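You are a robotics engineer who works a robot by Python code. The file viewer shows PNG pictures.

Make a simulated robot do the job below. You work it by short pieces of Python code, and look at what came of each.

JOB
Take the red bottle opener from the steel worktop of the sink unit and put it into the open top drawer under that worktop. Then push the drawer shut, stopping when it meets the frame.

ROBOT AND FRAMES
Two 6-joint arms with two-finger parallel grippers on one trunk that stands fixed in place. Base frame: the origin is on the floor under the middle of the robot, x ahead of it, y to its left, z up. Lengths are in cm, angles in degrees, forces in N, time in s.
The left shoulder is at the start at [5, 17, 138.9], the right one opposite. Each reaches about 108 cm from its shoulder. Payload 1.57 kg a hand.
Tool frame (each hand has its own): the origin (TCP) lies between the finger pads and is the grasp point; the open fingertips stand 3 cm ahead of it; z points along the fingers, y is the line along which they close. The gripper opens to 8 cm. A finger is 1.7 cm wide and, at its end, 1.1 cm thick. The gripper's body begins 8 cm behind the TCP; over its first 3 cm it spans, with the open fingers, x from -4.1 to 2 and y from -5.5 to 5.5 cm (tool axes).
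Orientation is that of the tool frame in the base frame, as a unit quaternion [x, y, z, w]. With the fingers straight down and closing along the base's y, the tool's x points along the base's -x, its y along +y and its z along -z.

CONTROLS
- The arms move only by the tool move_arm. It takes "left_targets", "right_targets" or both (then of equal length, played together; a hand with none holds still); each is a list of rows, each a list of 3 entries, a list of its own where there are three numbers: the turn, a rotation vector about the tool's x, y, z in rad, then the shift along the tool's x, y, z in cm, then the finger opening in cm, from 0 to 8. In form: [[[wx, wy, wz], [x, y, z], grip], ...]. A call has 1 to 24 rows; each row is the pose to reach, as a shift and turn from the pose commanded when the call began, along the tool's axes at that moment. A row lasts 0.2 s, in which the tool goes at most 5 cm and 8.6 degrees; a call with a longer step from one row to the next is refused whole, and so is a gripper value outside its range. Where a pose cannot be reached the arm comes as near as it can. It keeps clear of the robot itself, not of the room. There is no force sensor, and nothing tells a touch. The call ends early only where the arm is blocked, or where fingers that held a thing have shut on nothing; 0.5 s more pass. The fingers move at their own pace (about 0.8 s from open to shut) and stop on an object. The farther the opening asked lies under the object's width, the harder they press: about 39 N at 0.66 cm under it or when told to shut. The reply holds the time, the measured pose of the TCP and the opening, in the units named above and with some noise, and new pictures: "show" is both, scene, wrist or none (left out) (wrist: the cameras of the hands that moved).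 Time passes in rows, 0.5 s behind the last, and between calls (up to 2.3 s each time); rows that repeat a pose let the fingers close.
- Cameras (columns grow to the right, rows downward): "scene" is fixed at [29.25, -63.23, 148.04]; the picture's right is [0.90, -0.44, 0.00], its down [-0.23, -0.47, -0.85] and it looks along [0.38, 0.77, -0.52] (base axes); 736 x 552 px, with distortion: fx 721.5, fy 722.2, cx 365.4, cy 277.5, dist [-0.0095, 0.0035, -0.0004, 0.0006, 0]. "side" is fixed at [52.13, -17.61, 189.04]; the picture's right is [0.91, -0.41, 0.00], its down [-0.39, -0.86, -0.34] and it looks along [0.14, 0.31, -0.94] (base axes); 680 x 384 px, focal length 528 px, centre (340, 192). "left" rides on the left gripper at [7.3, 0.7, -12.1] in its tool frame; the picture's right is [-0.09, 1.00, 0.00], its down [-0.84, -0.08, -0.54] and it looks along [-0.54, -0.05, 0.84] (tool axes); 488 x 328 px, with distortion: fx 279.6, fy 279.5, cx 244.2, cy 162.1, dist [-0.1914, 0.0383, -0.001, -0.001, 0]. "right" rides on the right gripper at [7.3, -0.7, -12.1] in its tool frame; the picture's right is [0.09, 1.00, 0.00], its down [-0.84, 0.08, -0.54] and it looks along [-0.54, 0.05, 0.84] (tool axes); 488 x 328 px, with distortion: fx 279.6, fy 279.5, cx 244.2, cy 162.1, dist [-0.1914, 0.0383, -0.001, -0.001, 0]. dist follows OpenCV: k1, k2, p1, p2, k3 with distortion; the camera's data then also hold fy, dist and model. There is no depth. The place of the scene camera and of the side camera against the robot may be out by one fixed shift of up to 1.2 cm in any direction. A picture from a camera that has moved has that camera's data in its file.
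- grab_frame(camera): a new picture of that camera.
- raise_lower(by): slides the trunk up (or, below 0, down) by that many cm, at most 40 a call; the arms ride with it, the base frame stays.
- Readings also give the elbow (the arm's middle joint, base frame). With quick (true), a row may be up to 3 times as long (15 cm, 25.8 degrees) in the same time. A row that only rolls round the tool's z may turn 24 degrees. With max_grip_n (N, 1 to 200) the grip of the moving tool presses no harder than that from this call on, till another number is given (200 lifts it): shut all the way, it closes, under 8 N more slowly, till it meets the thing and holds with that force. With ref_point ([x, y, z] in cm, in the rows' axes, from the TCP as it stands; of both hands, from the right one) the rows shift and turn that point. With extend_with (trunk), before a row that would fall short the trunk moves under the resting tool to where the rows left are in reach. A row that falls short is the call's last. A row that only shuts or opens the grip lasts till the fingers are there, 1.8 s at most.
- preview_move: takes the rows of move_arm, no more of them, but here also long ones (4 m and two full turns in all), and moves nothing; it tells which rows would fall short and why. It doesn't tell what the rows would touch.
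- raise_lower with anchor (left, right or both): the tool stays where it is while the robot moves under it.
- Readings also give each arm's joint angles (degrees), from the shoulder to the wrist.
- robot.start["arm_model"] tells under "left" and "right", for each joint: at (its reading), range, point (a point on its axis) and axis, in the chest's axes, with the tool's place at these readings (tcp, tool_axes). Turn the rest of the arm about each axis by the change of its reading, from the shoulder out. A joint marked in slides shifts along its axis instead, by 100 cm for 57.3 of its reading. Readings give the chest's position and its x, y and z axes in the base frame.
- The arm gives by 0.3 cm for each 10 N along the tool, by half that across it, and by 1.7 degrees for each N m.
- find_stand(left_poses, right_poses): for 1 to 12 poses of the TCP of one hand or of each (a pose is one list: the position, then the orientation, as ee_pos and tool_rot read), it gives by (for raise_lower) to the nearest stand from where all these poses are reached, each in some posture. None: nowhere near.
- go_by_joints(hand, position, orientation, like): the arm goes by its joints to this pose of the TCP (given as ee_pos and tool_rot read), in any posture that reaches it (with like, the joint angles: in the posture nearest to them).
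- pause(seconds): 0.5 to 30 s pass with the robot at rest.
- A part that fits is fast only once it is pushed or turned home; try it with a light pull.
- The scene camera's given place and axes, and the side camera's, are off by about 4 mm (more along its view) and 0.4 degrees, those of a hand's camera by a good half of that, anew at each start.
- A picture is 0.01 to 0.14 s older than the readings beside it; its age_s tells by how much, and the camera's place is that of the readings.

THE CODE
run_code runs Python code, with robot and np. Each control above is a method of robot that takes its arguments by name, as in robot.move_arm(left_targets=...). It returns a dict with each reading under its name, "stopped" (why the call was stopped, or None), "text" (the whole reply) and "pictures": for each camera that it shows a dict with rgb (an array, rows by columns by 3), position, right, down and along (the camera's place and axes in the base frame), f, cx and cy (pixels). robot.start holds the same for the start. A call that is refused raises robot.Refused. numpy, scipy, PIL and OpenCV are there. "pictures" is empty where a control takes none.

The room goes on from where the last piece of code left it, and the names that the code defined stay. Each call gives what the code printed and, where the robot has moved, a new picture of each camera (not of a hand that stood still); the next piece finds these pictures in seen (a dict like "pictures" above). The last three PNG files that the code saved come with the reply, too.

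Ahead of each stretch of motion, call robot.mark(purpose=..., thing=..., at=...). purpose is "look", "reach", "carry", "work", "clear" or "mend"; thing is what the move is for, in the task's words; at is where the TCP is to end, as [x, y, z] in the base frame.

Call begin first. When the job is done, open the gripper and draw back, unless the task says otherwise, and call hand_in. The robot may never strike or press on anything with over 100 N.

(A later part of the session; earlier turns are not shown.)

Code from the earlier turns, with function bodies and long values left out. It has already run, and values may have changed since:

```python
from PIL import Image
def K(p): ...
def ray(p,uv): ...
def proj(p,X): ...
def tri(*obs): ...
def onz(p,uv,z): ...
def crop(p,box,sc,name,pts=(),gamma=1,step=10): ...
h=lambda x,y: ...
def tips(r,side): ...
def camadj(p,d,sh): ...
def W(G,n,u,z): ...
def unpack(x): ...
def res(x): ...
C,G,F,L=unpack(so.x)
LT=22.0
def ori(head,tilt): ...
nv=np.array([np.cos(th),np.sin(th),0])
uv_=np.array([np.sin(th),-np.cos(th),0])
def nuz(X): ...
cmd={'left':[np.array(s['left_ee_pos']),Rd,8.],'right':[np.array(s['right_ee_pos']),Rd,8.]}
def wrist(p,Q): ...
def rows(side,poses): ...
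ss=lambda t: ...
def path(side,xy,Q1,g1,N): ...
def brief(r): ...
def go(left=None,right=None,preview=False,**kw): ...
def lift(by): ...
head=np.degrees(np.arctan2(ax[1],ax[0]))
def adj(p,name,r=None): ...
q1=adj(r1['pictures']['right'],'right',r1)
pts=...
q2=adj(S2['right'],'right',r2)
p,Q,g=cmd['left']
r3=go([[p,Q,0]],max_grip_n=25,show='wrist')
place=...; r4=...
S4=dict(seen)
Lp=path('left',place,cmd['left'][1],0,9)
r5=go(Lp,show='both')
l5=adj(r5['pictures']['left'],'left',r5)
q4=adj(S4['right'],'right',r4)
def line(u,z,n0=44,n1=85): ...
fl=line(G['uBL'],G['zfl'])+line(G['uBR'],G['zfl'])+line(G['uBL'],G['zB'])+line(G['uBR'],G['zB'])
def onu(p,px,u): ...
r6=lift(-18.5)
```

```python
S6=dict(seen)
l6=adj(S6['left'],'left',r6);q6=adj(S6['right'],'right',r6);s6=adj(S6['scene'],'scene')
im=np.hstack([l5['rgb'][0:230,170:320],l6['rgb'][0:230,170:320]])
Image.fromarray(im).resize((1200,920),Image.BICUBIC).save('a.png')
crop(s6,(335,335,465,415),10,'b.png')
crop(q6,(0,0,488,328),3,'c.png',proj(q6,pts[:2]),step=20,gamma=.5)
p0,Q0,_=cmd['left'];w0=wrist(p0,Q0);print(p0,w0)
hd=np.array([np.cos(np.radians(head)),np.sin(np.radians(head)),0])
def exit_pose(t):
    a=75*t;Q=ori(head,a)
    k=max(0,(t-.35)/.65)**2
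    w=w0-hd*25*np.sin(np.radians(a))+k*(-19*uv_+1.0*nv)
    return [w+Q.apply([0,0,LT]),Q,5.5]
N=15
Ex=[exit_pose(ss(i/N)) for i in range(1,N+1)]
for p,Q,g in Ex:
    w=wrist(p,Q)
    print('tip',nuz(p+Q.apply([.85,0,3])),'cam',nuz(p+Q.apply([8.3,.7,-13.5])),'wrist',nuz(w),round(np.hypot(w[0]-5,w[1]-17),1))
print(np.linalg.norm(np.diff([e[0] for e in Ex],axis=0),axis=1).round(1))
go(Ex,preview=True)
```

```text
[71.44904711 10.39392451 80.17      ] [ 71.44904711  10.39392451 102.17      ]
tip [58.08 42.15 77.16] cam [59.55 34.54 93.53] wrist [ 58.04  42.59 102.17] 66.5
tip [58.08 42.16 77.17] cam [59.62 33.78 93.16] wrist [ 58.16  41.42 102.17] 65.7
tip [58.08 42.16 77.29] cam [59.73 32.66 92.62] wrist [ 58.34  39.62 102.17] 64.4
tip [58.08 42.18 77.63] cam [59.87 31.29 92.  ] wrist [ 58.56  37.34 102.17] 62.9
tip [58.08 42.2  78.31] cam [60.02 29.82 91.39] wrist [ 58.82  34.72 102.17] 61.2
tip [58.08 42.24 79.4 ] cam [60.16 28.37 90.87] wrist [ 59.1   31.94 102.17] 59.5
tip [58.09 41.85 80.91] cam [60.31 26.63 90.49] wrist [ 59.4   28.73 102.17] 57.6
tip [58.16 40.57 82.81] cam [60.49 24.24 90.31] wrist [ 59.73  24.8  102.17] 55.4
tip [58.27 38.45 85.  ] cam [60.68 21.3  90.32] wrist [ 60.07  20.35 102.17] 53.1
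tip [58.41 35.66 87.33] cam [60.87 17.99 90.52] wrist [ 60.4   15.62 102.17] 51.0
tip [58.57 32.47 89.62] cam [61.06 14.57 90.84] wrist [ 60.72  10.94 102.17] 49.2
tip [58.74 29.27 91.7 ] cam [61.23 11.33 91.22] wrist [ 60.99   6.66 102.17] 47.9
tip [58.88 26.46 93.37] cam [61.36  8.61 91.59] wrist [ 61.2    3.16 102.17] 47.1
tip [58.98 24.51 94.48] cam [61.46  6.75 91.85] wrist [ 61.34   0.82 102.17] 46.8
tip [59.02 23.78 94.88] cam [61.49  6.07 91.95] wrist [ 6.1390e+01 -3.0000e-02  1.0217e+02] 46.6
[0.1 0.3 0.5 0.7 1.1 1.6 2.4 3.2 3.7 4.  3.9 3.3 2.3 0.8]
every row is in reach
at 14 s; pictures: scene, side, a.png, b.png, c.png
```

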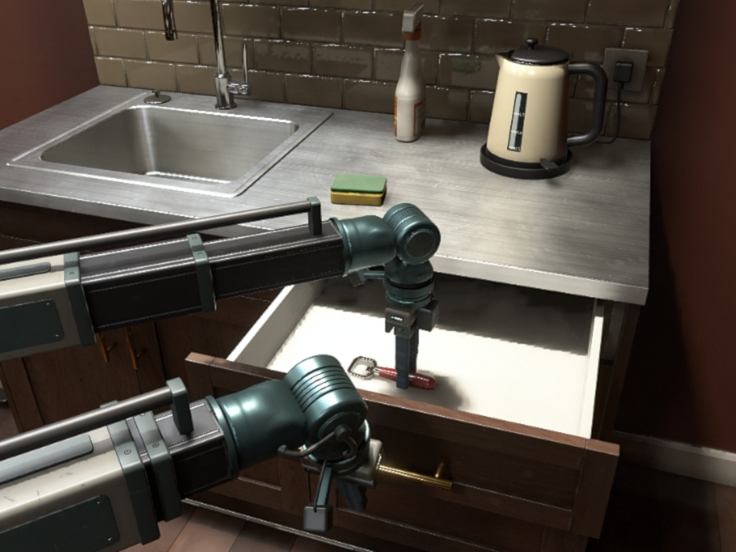

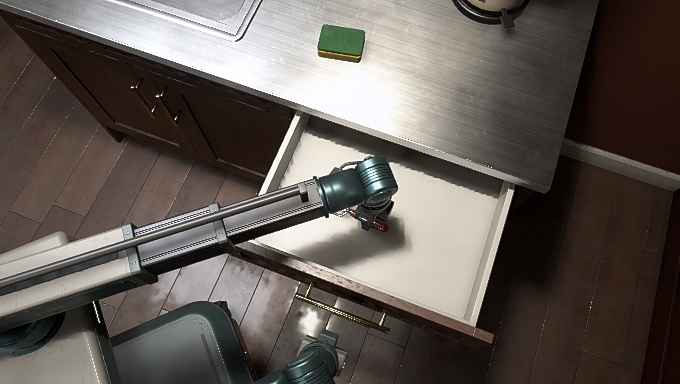

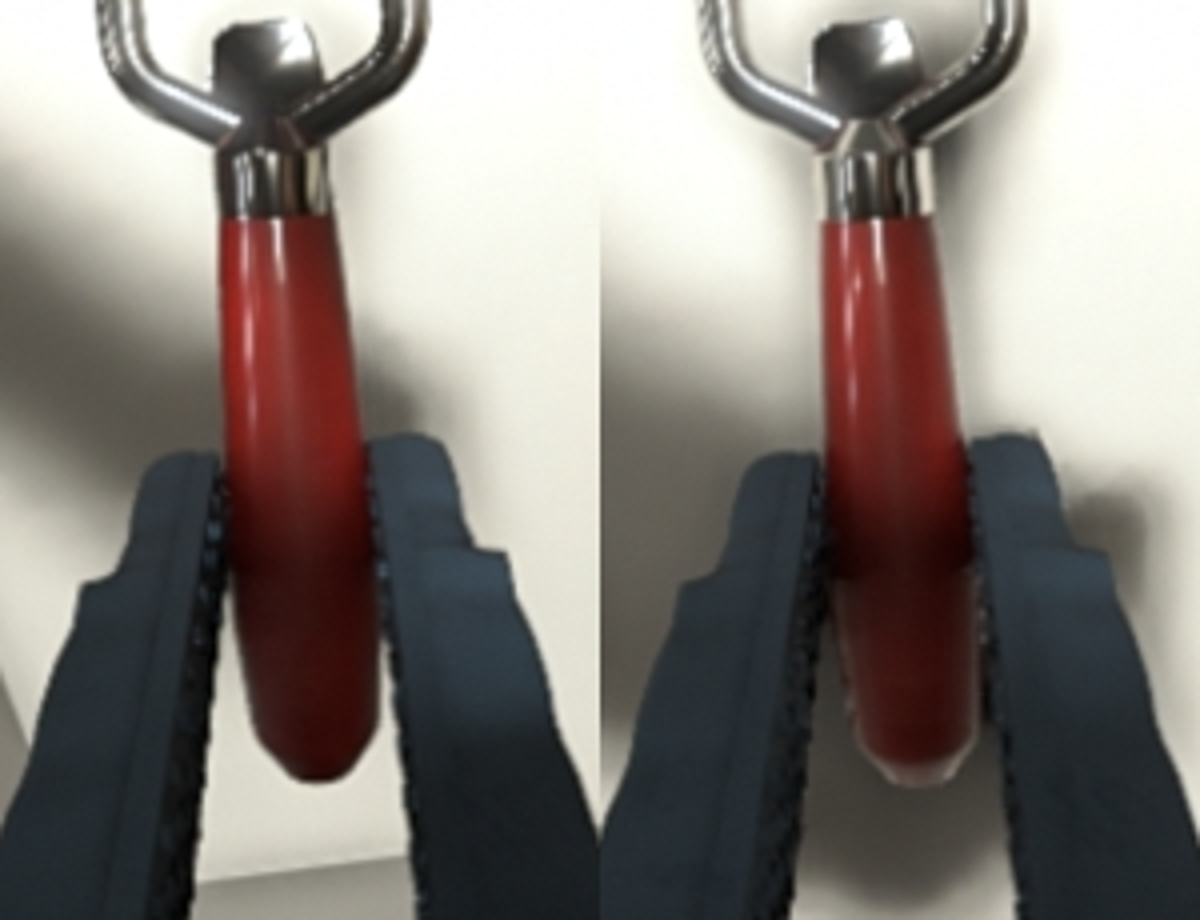

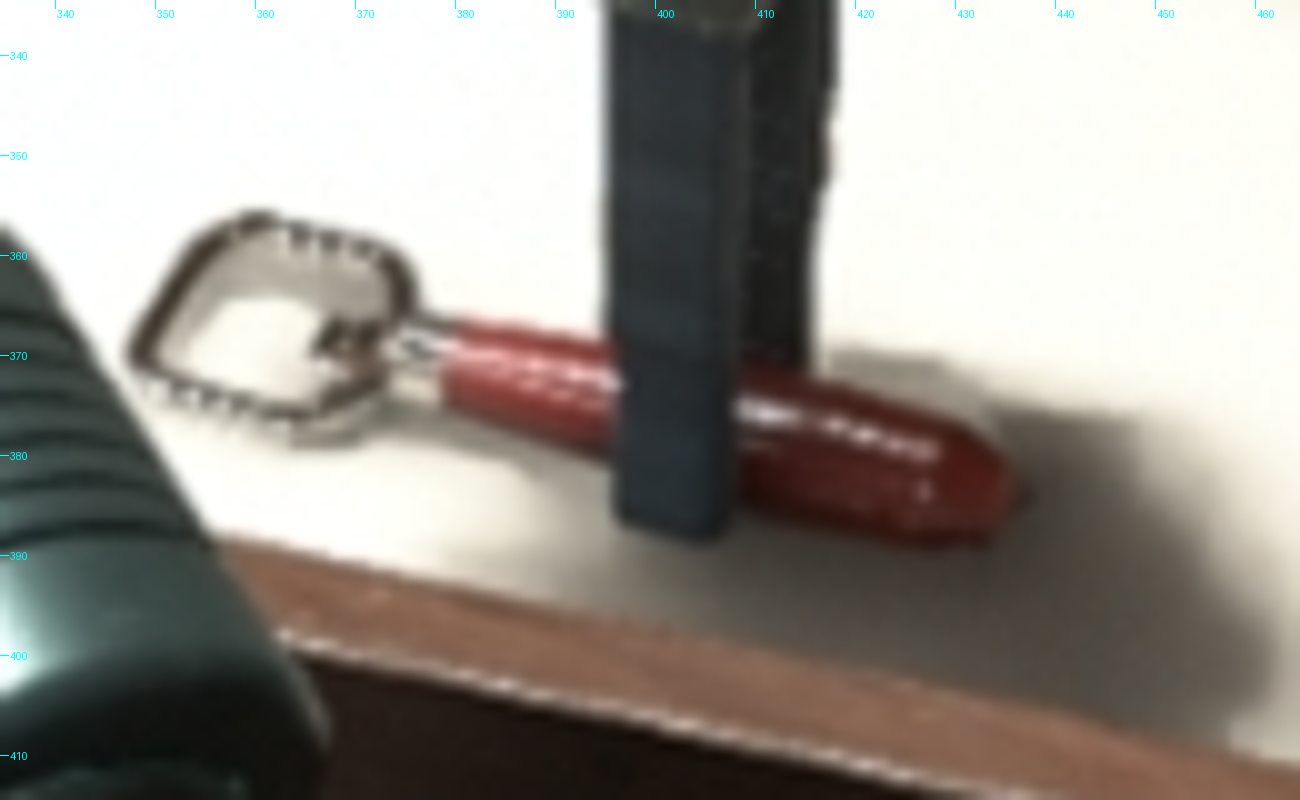

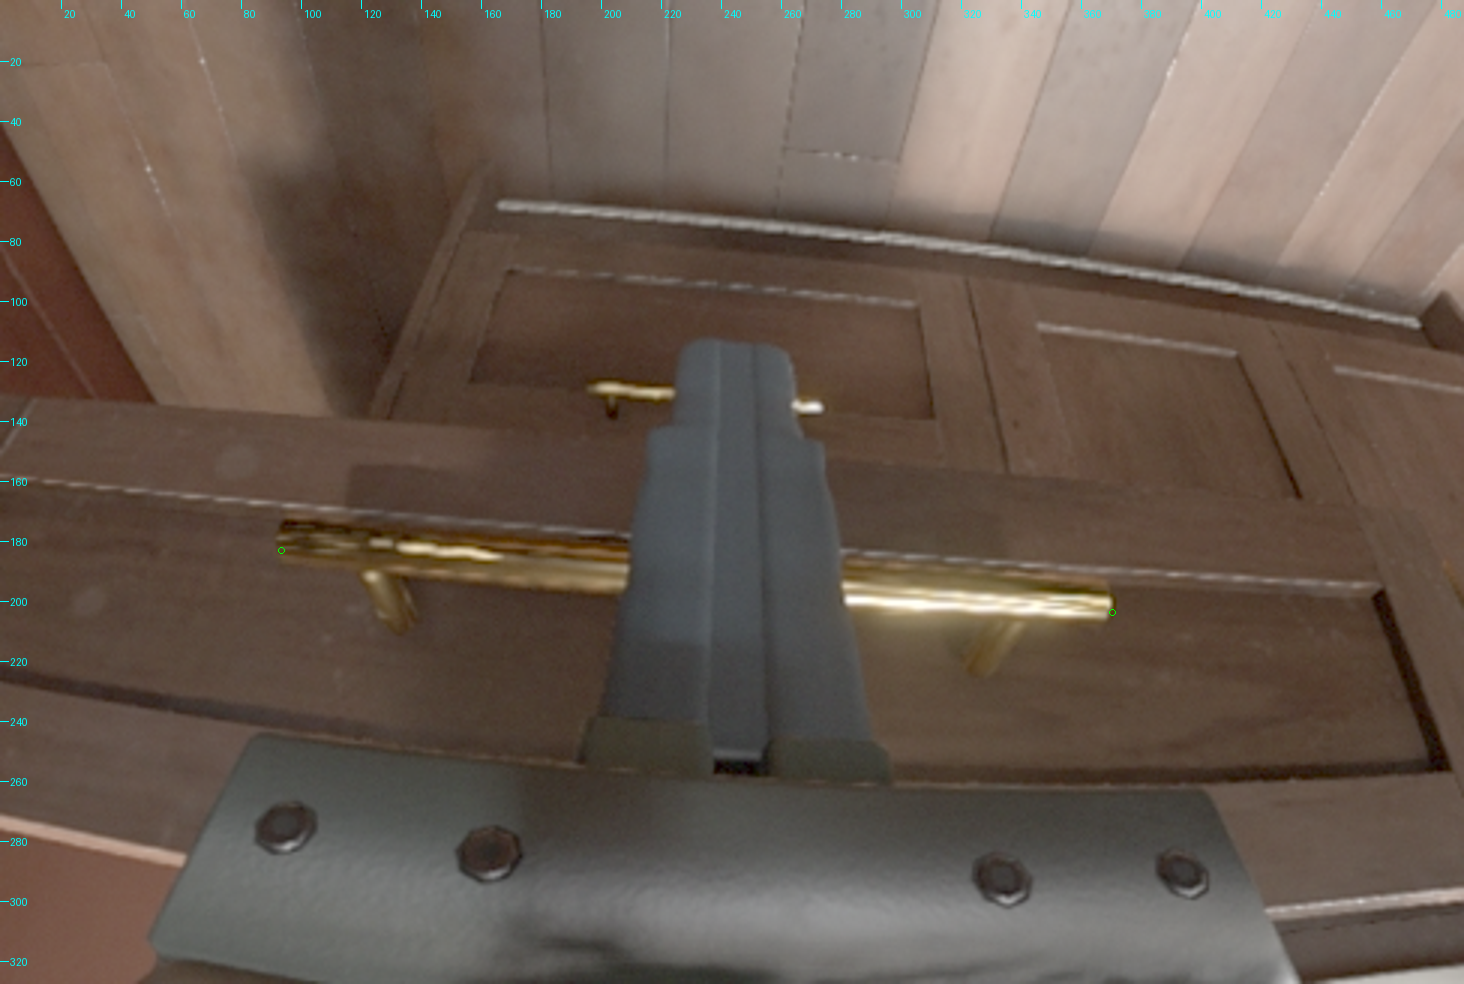

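```python
def exit_pose(t):
    a=75*t;Q=ori(head,a)
    k=max(0,(t-.33)/.67)**2
    w=w0-hd*25*np.sin(np.radians(a))+k*(-20*uv_-2.0*nv)
    return [w+Q.apply([0,0,LT]),Q,5.5]
v=np.array([.4,.8,1,1,1,1,1,1,.9,.75,.5,.2]);ts=np.cumsum(v)/v.sum()
Ex=[[p0,Q0,5.5]]+[exit_pose(t) for t in ts]
print(np.linalg.norm(np.diff([e[0] for e in Ex],axis=0),axis=1).round(1))
robot.mark(purpose='clear',thing='red bottle opener',at=Ex[-1][0].round(1).tolist())
r7=go(Ex,show='scene')
```

```text
[0.2 0.4 0.8 1.2 1.7 2.6 3.5 4.4 4.8 4.5 3.3 1.4]
{'stopped': None, 'time': 17.9, 'left_ee_pos': [54.13, 25.62, 96.56], 'left_tool_rot': [0.342, 0.715, -0.262, 0.55], 'left_gripper_width': 5.45, 'left_joint angles': [35.1, 0.0, 0.3, 1.8, 75.1, -86.3, -89.1], 'right_ee_pos': [53.55, -9.43, 81.53], 'right_tool_rot': [-0.376, 0.91, 0.066, 0.161], 'right_gripper_width': 0.0, 'right_joint angles': [-2.9, 0.0, 0.1, 1.7, 13.7, -75.2, -43.8], "left joints allow a turn about the tool's z of": [80.0, -260.0], 'trunk travel left (down, up)': [-52.8, 44.2], 'chest position': [0.0, 0.06, 102.1]}
at 18 s; pictures: scene, left, side
```

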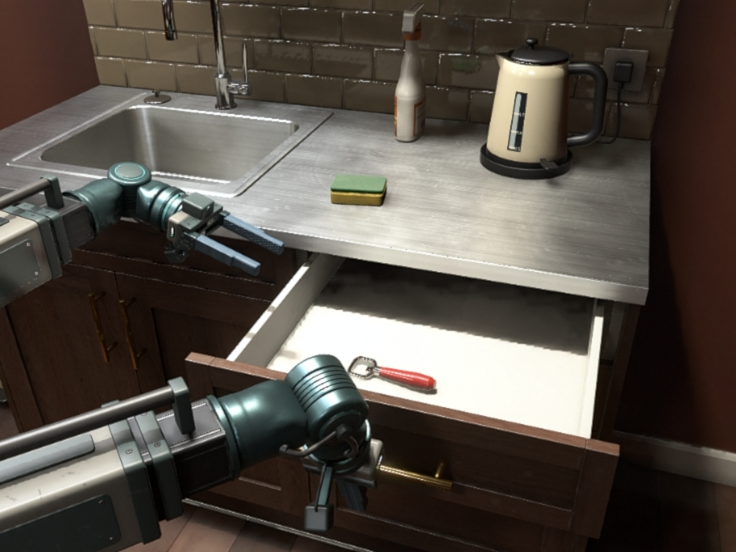

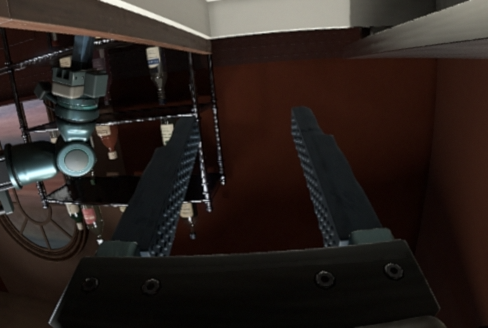

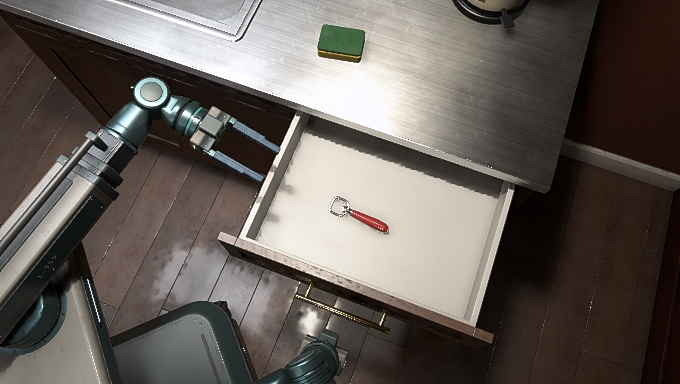

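```python
S7=dict(seen);l7=adj(S7['left'],'left',r7)
crop(l7,(180,0,488,100),5,'a.png',gamma=.5,step=20)
crop(C['sc'],(230,225,350,325),9,'b.png',gamma=.5)
crop(C['sc'],(570,280,670,460),6,'c.png',gamma=.5)
print('lower handle',onu(q6,(196,128.5),G['uHR']),onu(q6,(273.5,135.5),G['uHL']))
print('handle R',nuz(tri((q6,(92.5,179)),(q2,(146,63)),(C['sc'],(451,485)))[0]))
print('handle L',nuz(tri((q6,(370,199.5)),(q2,(337.5,80)),(C['sc'],(297.5,447)),(C['sd'],(295.5,295)))[0]))
```

```text
lower handle [74.   54.69 40.1 ] [71.9  34.7  42.27]
handle R [36.99 54.71 80.49]
handle L [37.06 34.61 80.39]
at 18 s; pictures: a.png, b.png, c.png
```

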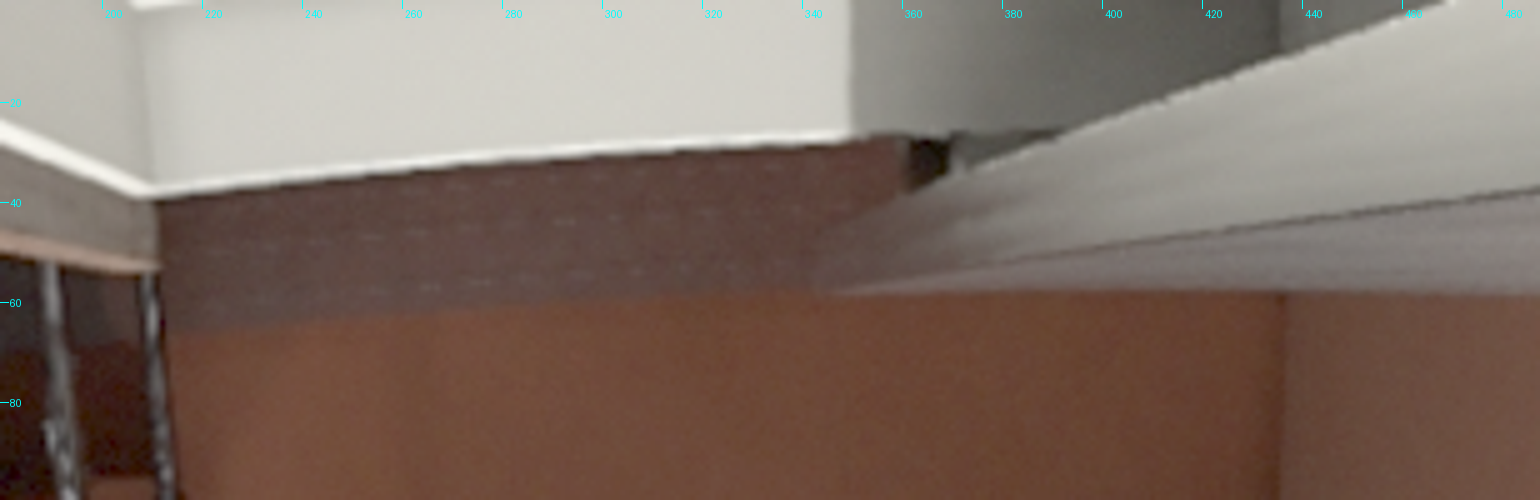

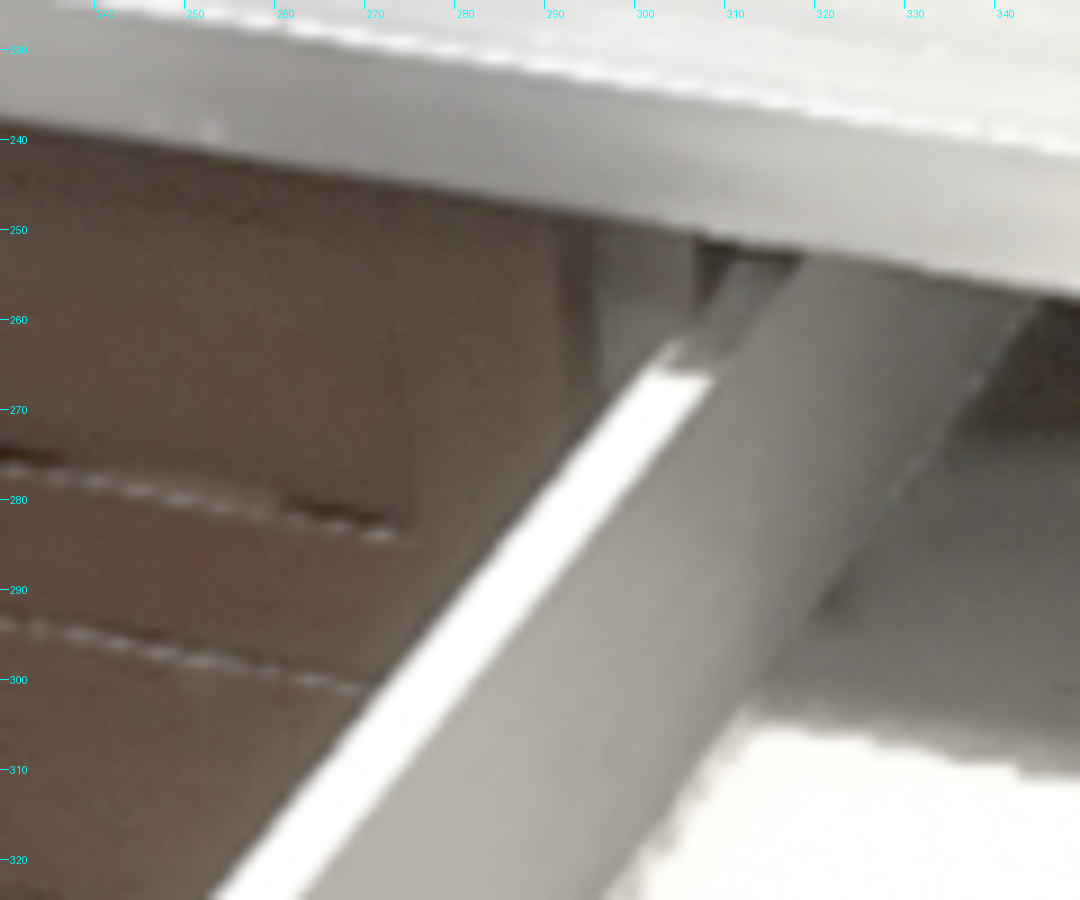

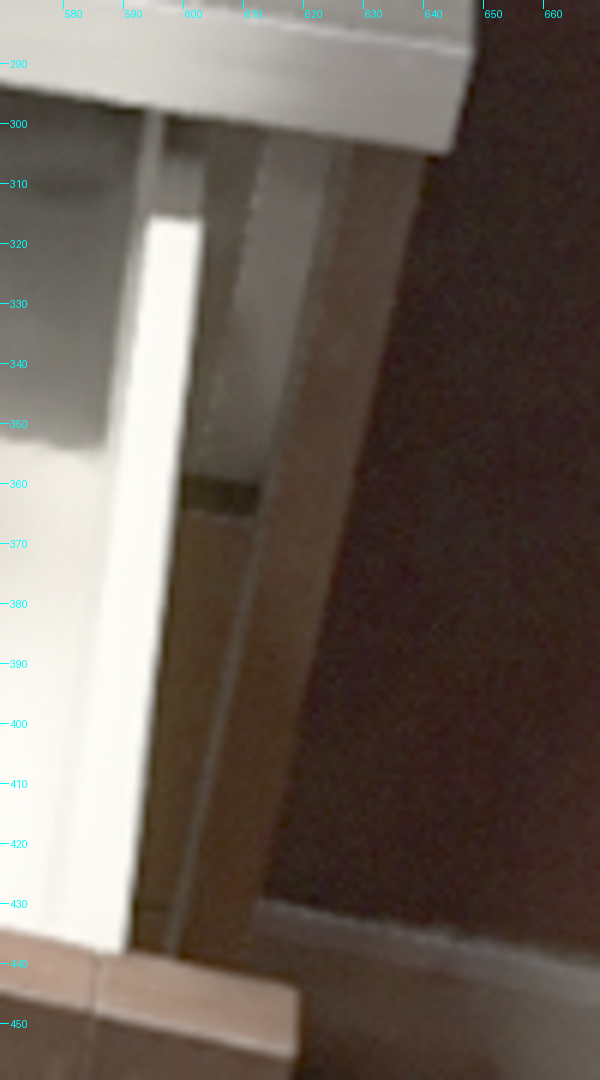

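```python
for px in [(612,365.5),(613,360),(268,301),(235,294.5)]: print(px,nuz(onz(C['sc'],px,G['zFb']-.3)))
print('q2 door top',nuz(onz(q2,(420,210),G['zFb']-.3)),'q4',nuz(onz(q4,(400,196),G['zFb']-.3)),'q1',nuz(onz(q1,(360,142.5),G['zFb']-.3)))
print('left cam: side panel',onu(l7,(361,32),74.8),'frame',onu(l7,(369.5,32),72.9),'top',onu(l7,(342,46),74.8),'front inner',onu(l7,(211,53),72.6))
a=np.radians(20);zt=81.53
zc=(zt+1.45*np.sin(a)-80.45)/np.cos(a);off=1.45*np.cos(a)+zc*np.sin(a)
print('contact at tool z',zc,'TCP n at contact',37.02-off, 'now',nuz(r7['right_ee_pos']),nuz(cmd['right'][0]))
```

```text
(612, 365.5) [76.99 72.52 73.23]
(613, 360) [78.54 72.61 73.23]
(268, 301) [76.92 10.86 73.23]
(235, 294.5) [77.01  3.92 73.23]
q2 door top [76.78 -4.9  73.23] q4 [76.58  0.15 73.23] q1 [76.94  7.48 73.23]
left cam: side panel [77.45 74.8  85.17] frame [78.88 72.9  85.42] top [72.89 74.8  88.21] front inner [42.67 72.6  87.64]
contact at tool z 1.6770688339599715 TCP n at contact 35.08385437690244 now [31.33 44.44 81.53] [31.5  44.7  81.38]
at 18 s; pictures: none, as the robot has not moved
```

```python
cmd['right'][0]=np.array([53.53,-9.47,81.52])
def push_path(ns,tilts,g=0):
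    p,Q,_=cmd['right'];wz=wrist(p,Q)[2];u=p@uv_;out=[]
    gs=np.broadcast_to(g,len(ns))
    for n,a,gg in zip(ns,tilts,gs):
        Qn=ori(G['th'],a);out.append([W(G,n,u,wz+Qn.apply([0,0,LT])[2]),Qn,gg])
    return out
n0=cmd['right'][0]@nv;n1=70.2
v=np.array([.5,.9,1,1,1,1.3,1.7,2.1,2.4,2.5,2.5,2.5,2.5,2.5,2.5,2.4,2.2,1.9,1.6,1.3,1,.7,.45,.25])
ns=n0+(n1-n0)*np.cumsum(v)/v.sum()
tl=20+3*ss(np.minimum(1,np.arange(1,25)/4))
Pp=push_path(ns,tl)
robot.mark(purpose='work',thing='open top drawer',at=W(G,70.8,44.45,81.9).round(1).tolist())
r8=go(right=Pp,show='both')
print(nuz(r8['right_ee_pos']))
```

```text
{'stopped': None, 'time': 23.4, 'left_ee_pos': [54.09, 25.64, 96.51], 'left_tool_rot': [0.341, 0.715, -0.262, 0.55], 'left_gripper_width': 5.45, 'left_joint angles': [35.1, 0.0, 0.3, 1.8, 75.1, -86.3, -89.1], 'right_ee_pos': [81.28, 17.88, 81.77], 'right_tool_rot': [-0.374, 0.906, 0.076, 0.184], 'right_gripper_width': 0.0, 'right_joint angles': [-22.3, 0.0, 9.5, 11.0, 9.4, -68.8, -24.3], "right joints allow a turn about the tool's z of": [190.0, -140.0], 'trunk travel left (down, up)': [-52.8, 44.2], 'chest position': [0.05, 0.1, 102.1]}
[70.25 44.62 81.77]
at 23 s; pictures: scene, right, side
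```

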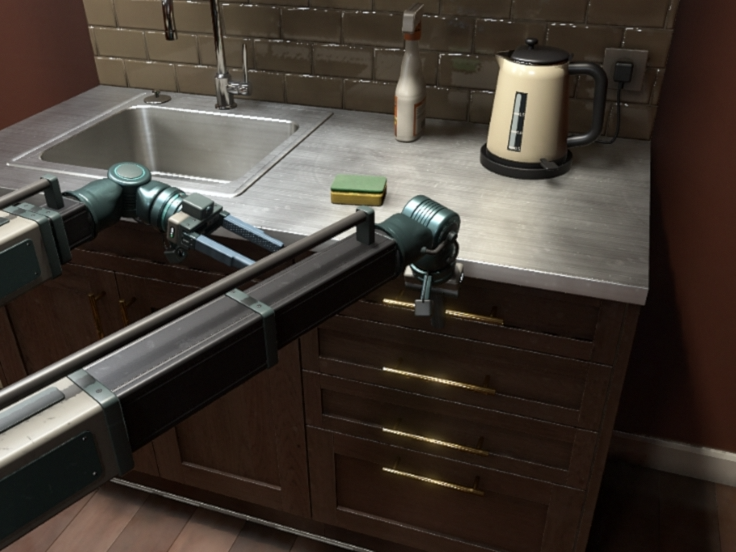

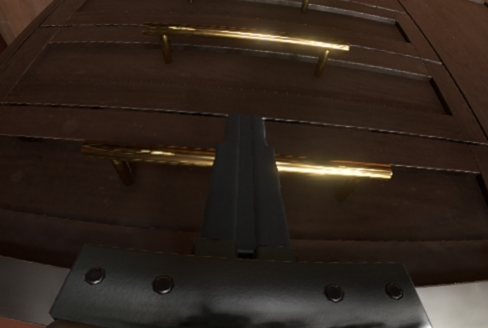

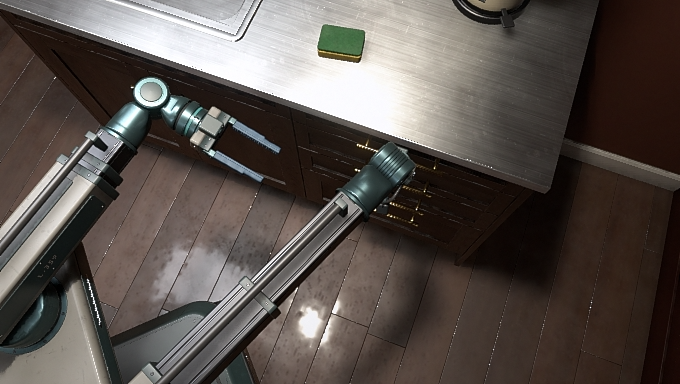

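```python
S8=dict(seen)
def grab(name,k=4):
    fr=[]
    for i in range(k):
        p=robot.grab_frame(camera=name);p=p['pictures'][name] if 'pictures' in p else p
        fr.append(p['rgb'].astype(float))
    p=dict(p);p['rgb']=np.mean(fr,0).round().astype(np.uint8);return p
s8=adj(S8['scene'],'scene');d8=adj(S8['side'],'side');q8=adj(S8['right'],'right',r8)
crop(s8,(360,270,660,510),5,'a.png',gamma=.5,step=20)
crop(d8,(280,110,540,250),6,'b.png',gamma=.55)
crop(q8,(0,0,488,328),3,'c.png',gamma=.5,step=20)
```

```text
at 23 s; pictures: a.png, b.png, c.png
```

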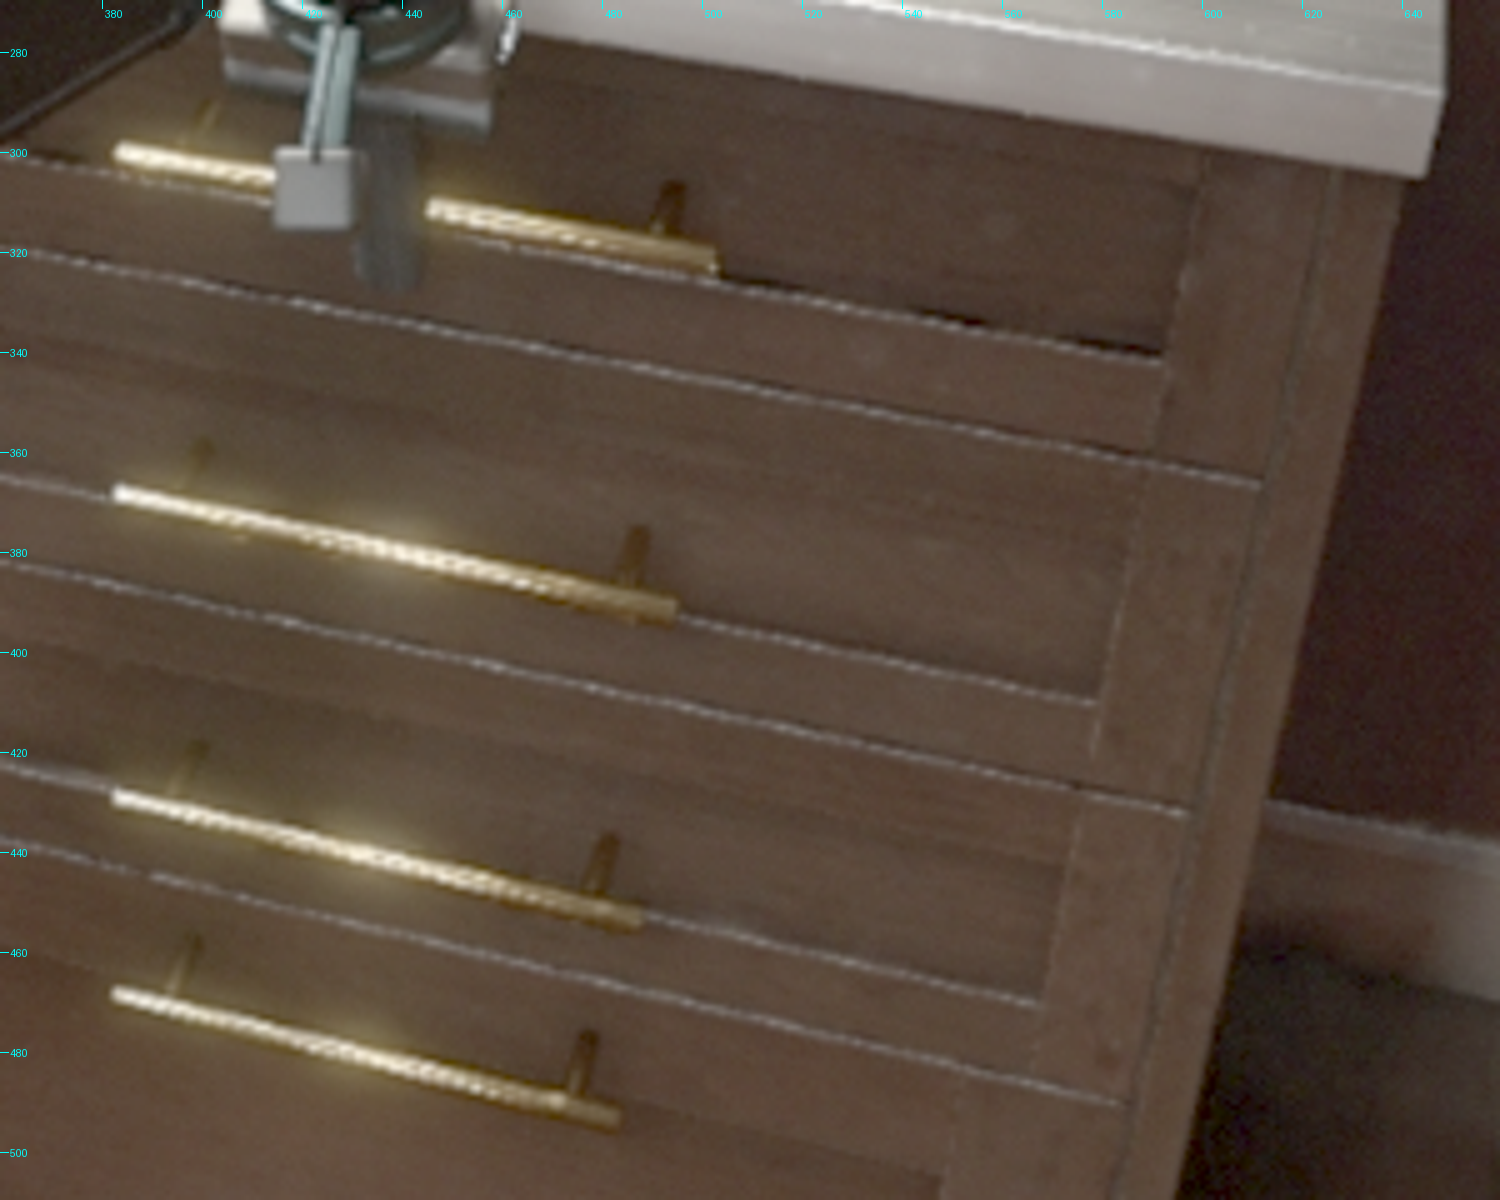

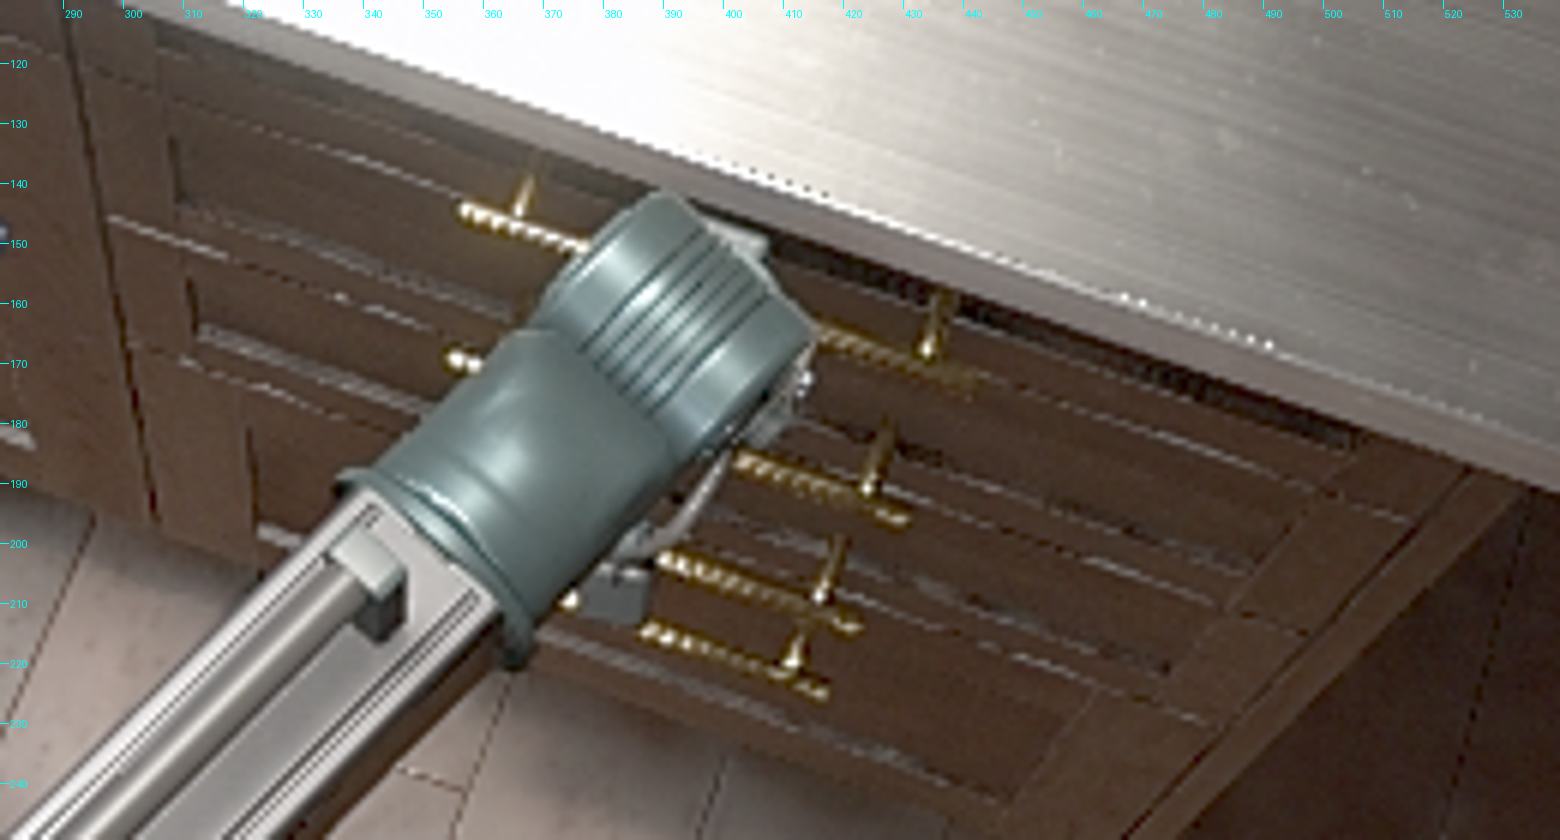

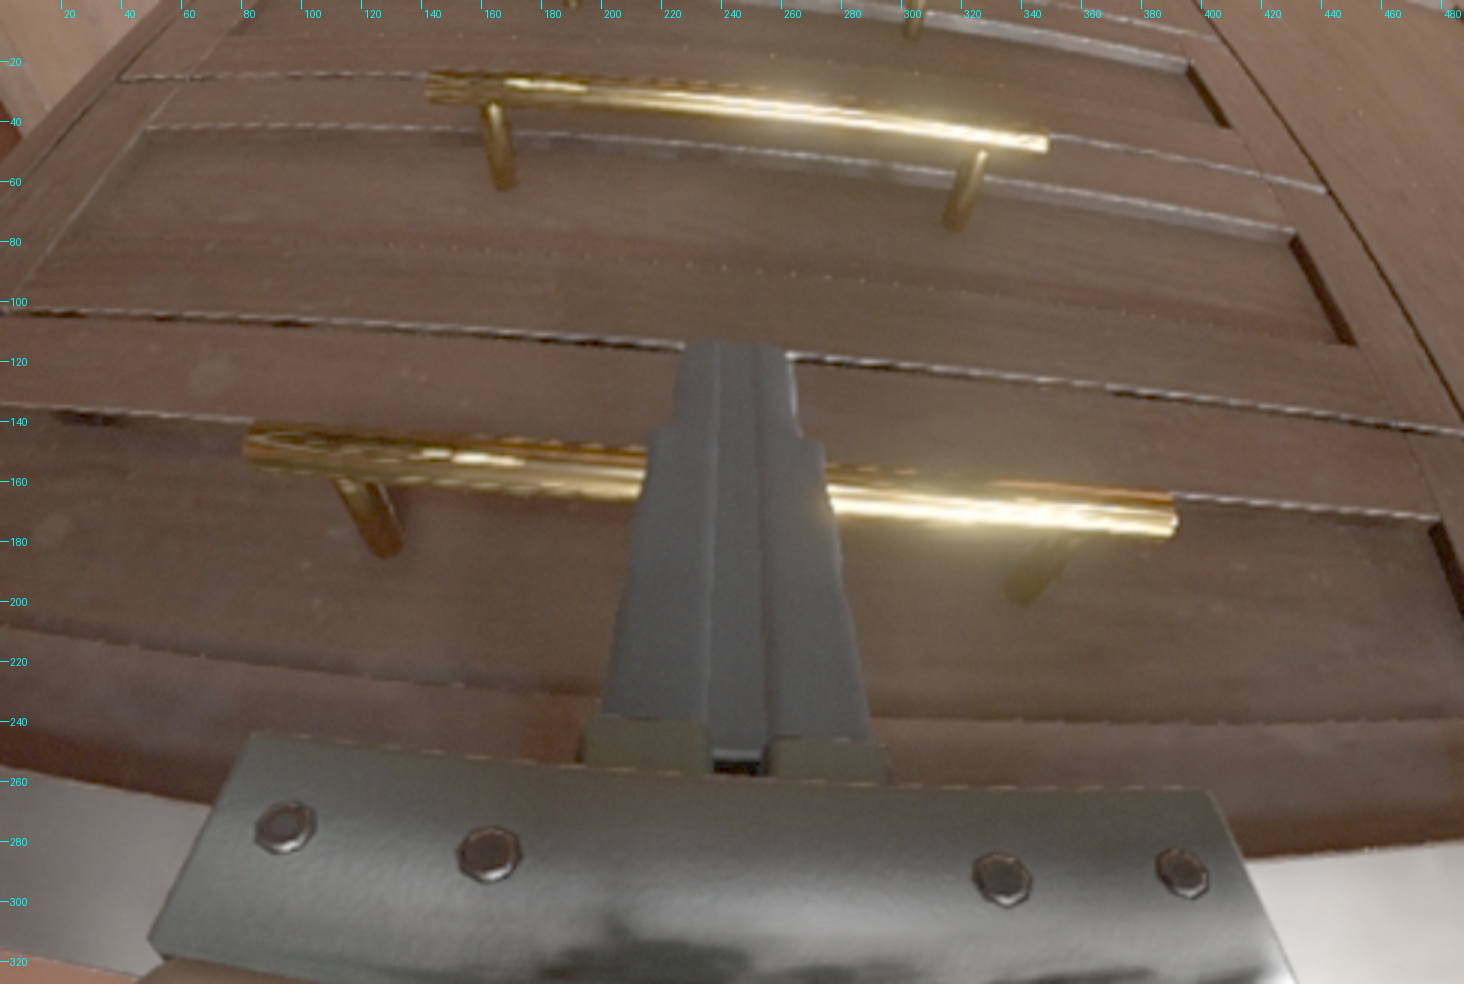

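```python
print('top handle R',nuz(tri((s8,(503,321.3)),(d8,(442,173.3)),(q8,(82,148)))[0]))
print('2nd handle R',nuz(tri((s8,(494.7,391.7)),(d8,(431,196)),(q8,(142,28.5)))[0]))
print('top handle L',nuz(tri((s8,(382.5,300)),(d8,(355.7,144)),(q8,(391.5,171)))[0]))
print('2nd handle L',nuz(tri((s8,(382.2,368)),(d8,(353.5,168.8)),(q8,(349,46)))[0]))
# bright edge of the lower rail of the panel: top drawer against the fixed front to its left
def ridge(p,xs,yf,w=3):
    g=p['rgb'].astype(float)[...,2];out=[]
    for x in xs:
        y0=int(round(yf(x)));c=g[y0-w:y0+w+1,x];c=np.clip(c-np.median(c),0,None)**2
        if c.sum()>50: out.append((x,(c*np.arange(y0-w,y0+w+1)).sum()/c.sum()))
    return out
def onn(p,px,n):
    o,d=ray(p,px);return nuz(o+d*(n-o@nv)/(d@nv))
def zline(p,xs,a,b):
    pts=ridge(p,xs,lambda x:a[1]+(b[1]-a[1])*(x-a[0])/(b[0]-a[0]));return np.median([onn(p,q,76.9)[2] for q in pts]).round(3)
zr=zline(s8,range(515,585),(510,327),(590,342));zg=zline(s8,range(505,580),(500,346),(610,366.3))
zr2=zline(s8,range(505,572),(500,394.5),(578,410));zg2=zline(s8,range(495,565),(500,411),(596,432))
zr3=zline(s8,range(495,560),(490,453),(566,470));zg3=zline(s8,range(490,555),(500,470.5),(583,490))
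print('rail edge above the next front: top',zr-zg,'2nd',zr2-zg2,'3rd',zr3-zg3)
```

```text
top handle R [73.   54.71 80.48]
2nd handle R [72.76 54.62 66.27]
top handle L [72.97 34.51 80.42]
2nd handle L [72.66 34.61 66.34]
rail edge above the next front: top 3.960000000000008 2nd 3.969999999999999 3rd 3.9299999999999997
at 23 s; pictures: none, as the robot has not moved
```

```python
t=ss(np.arange(1,8)/7)
Bp=push_path(70.2-15*t,[23]*7,8*np.clip((t-.1)/.8,0,1))
robot.mark(purpose='clear',thing='top drawer',at=Bp[-1][0].round(1).tolist())
r9=go(right=Bp,show='scene')
s9=adj(r9['pictures']['scene'],'scene')
print(zline(s9,range(515,585),(510,327),(590,342))-zline(s9,range(505,580),(500,346),(610,366.3)))
crop(s9,(280,230,660,450),4,'a.png',gamma=.55,step=20)
```

```text
{'stopped': None, 'time': 25.4, 'left_ee_pos': [54.11, 25.63, 96.52], 'left_tool_rot': [0.341, 0.715, -0.262, 0.55], 'left_gripper_width': 5.45, 'left_joint angles': [35.1, 0.0, 0.3, 1.8, 75.0, -86.3, -89.1], 'right_ee_pos': [70.6, 7.32, 81.91], 'right_tool_rot': [-0.373, 0.906, 0.077, 0.185], 'right_gripper_width': 7.96, 'right_joint angles': [-16.9, 0.0, 5.6, 7.1, 11.4, -69.7, -29.9], "right joints allow a turn about the tool's z of": [0.0, 0.0], 'trunk travel left (down, up)': [-52.8, 44.2], 'chest position': [0.03, 0.08, 102.1]}
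3.9650000000000034
at 25 s; pictures: scene, right, side, a.png
```

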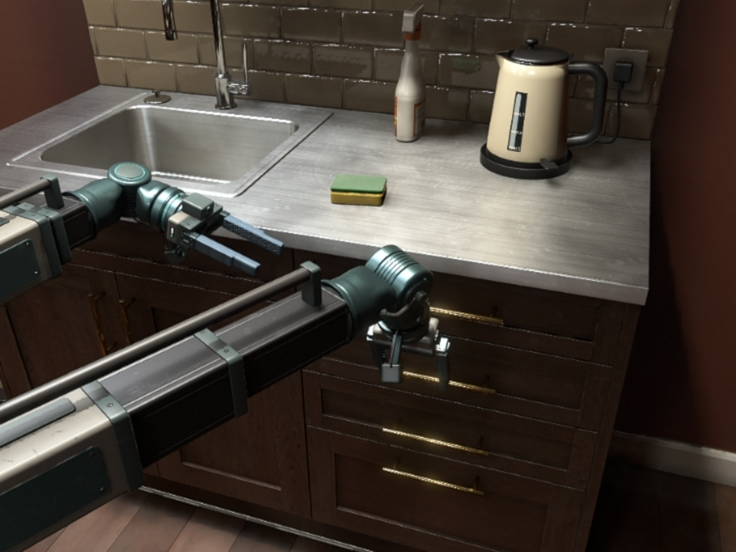

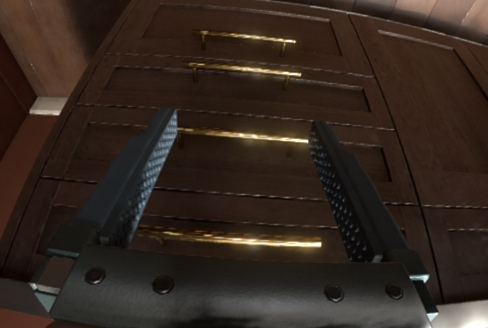

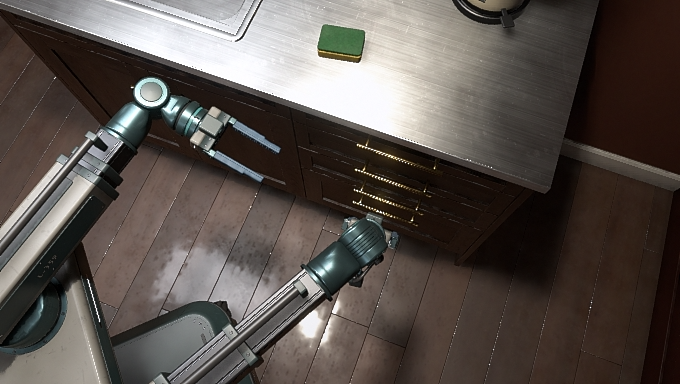

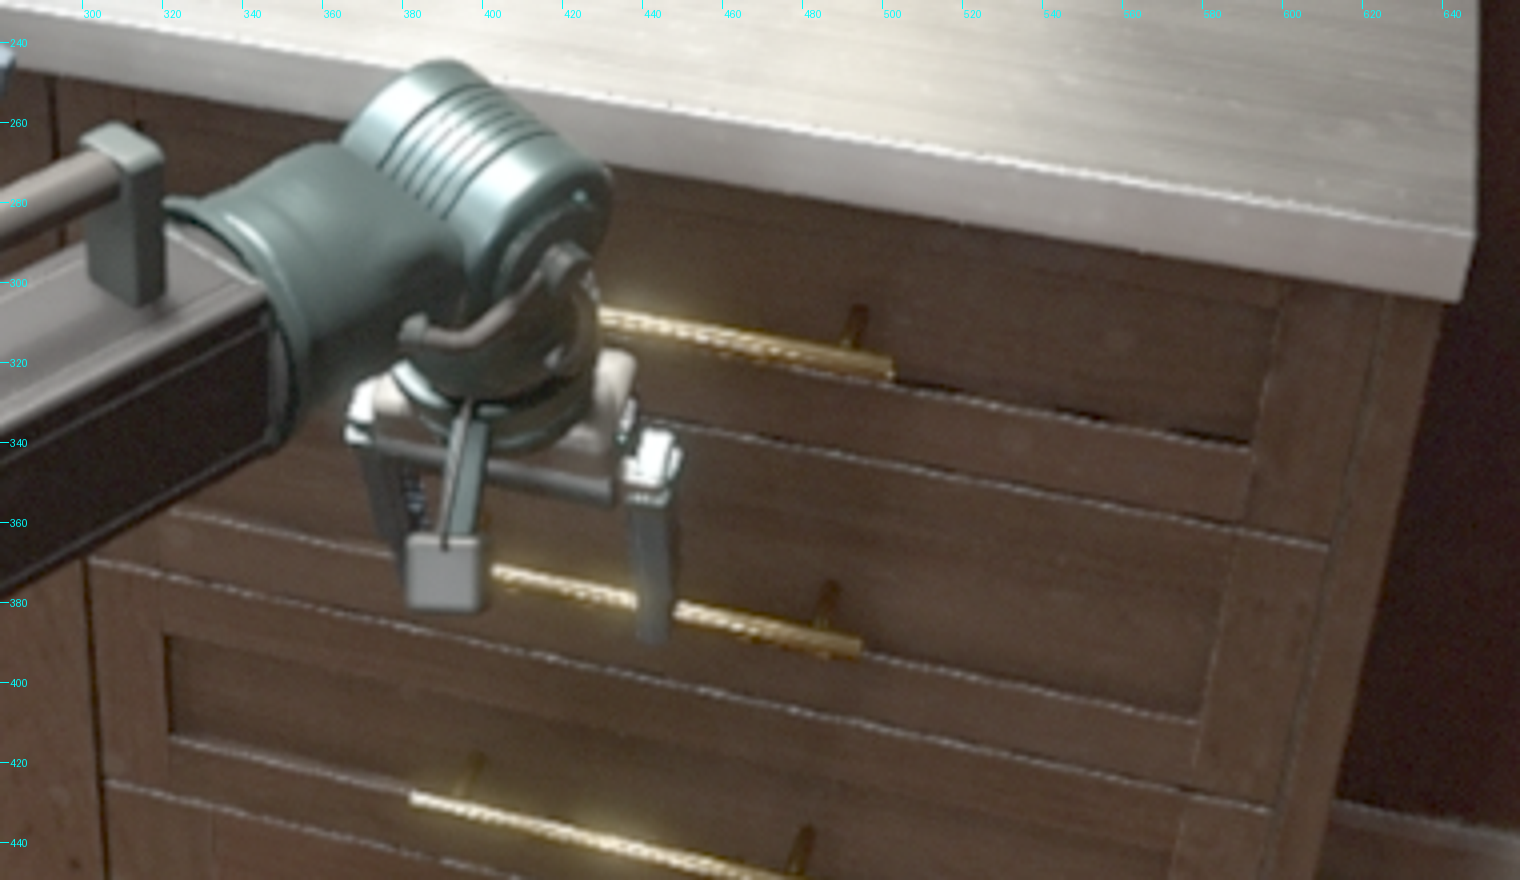

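Request:
hand_in()

```text
Handed in.
```

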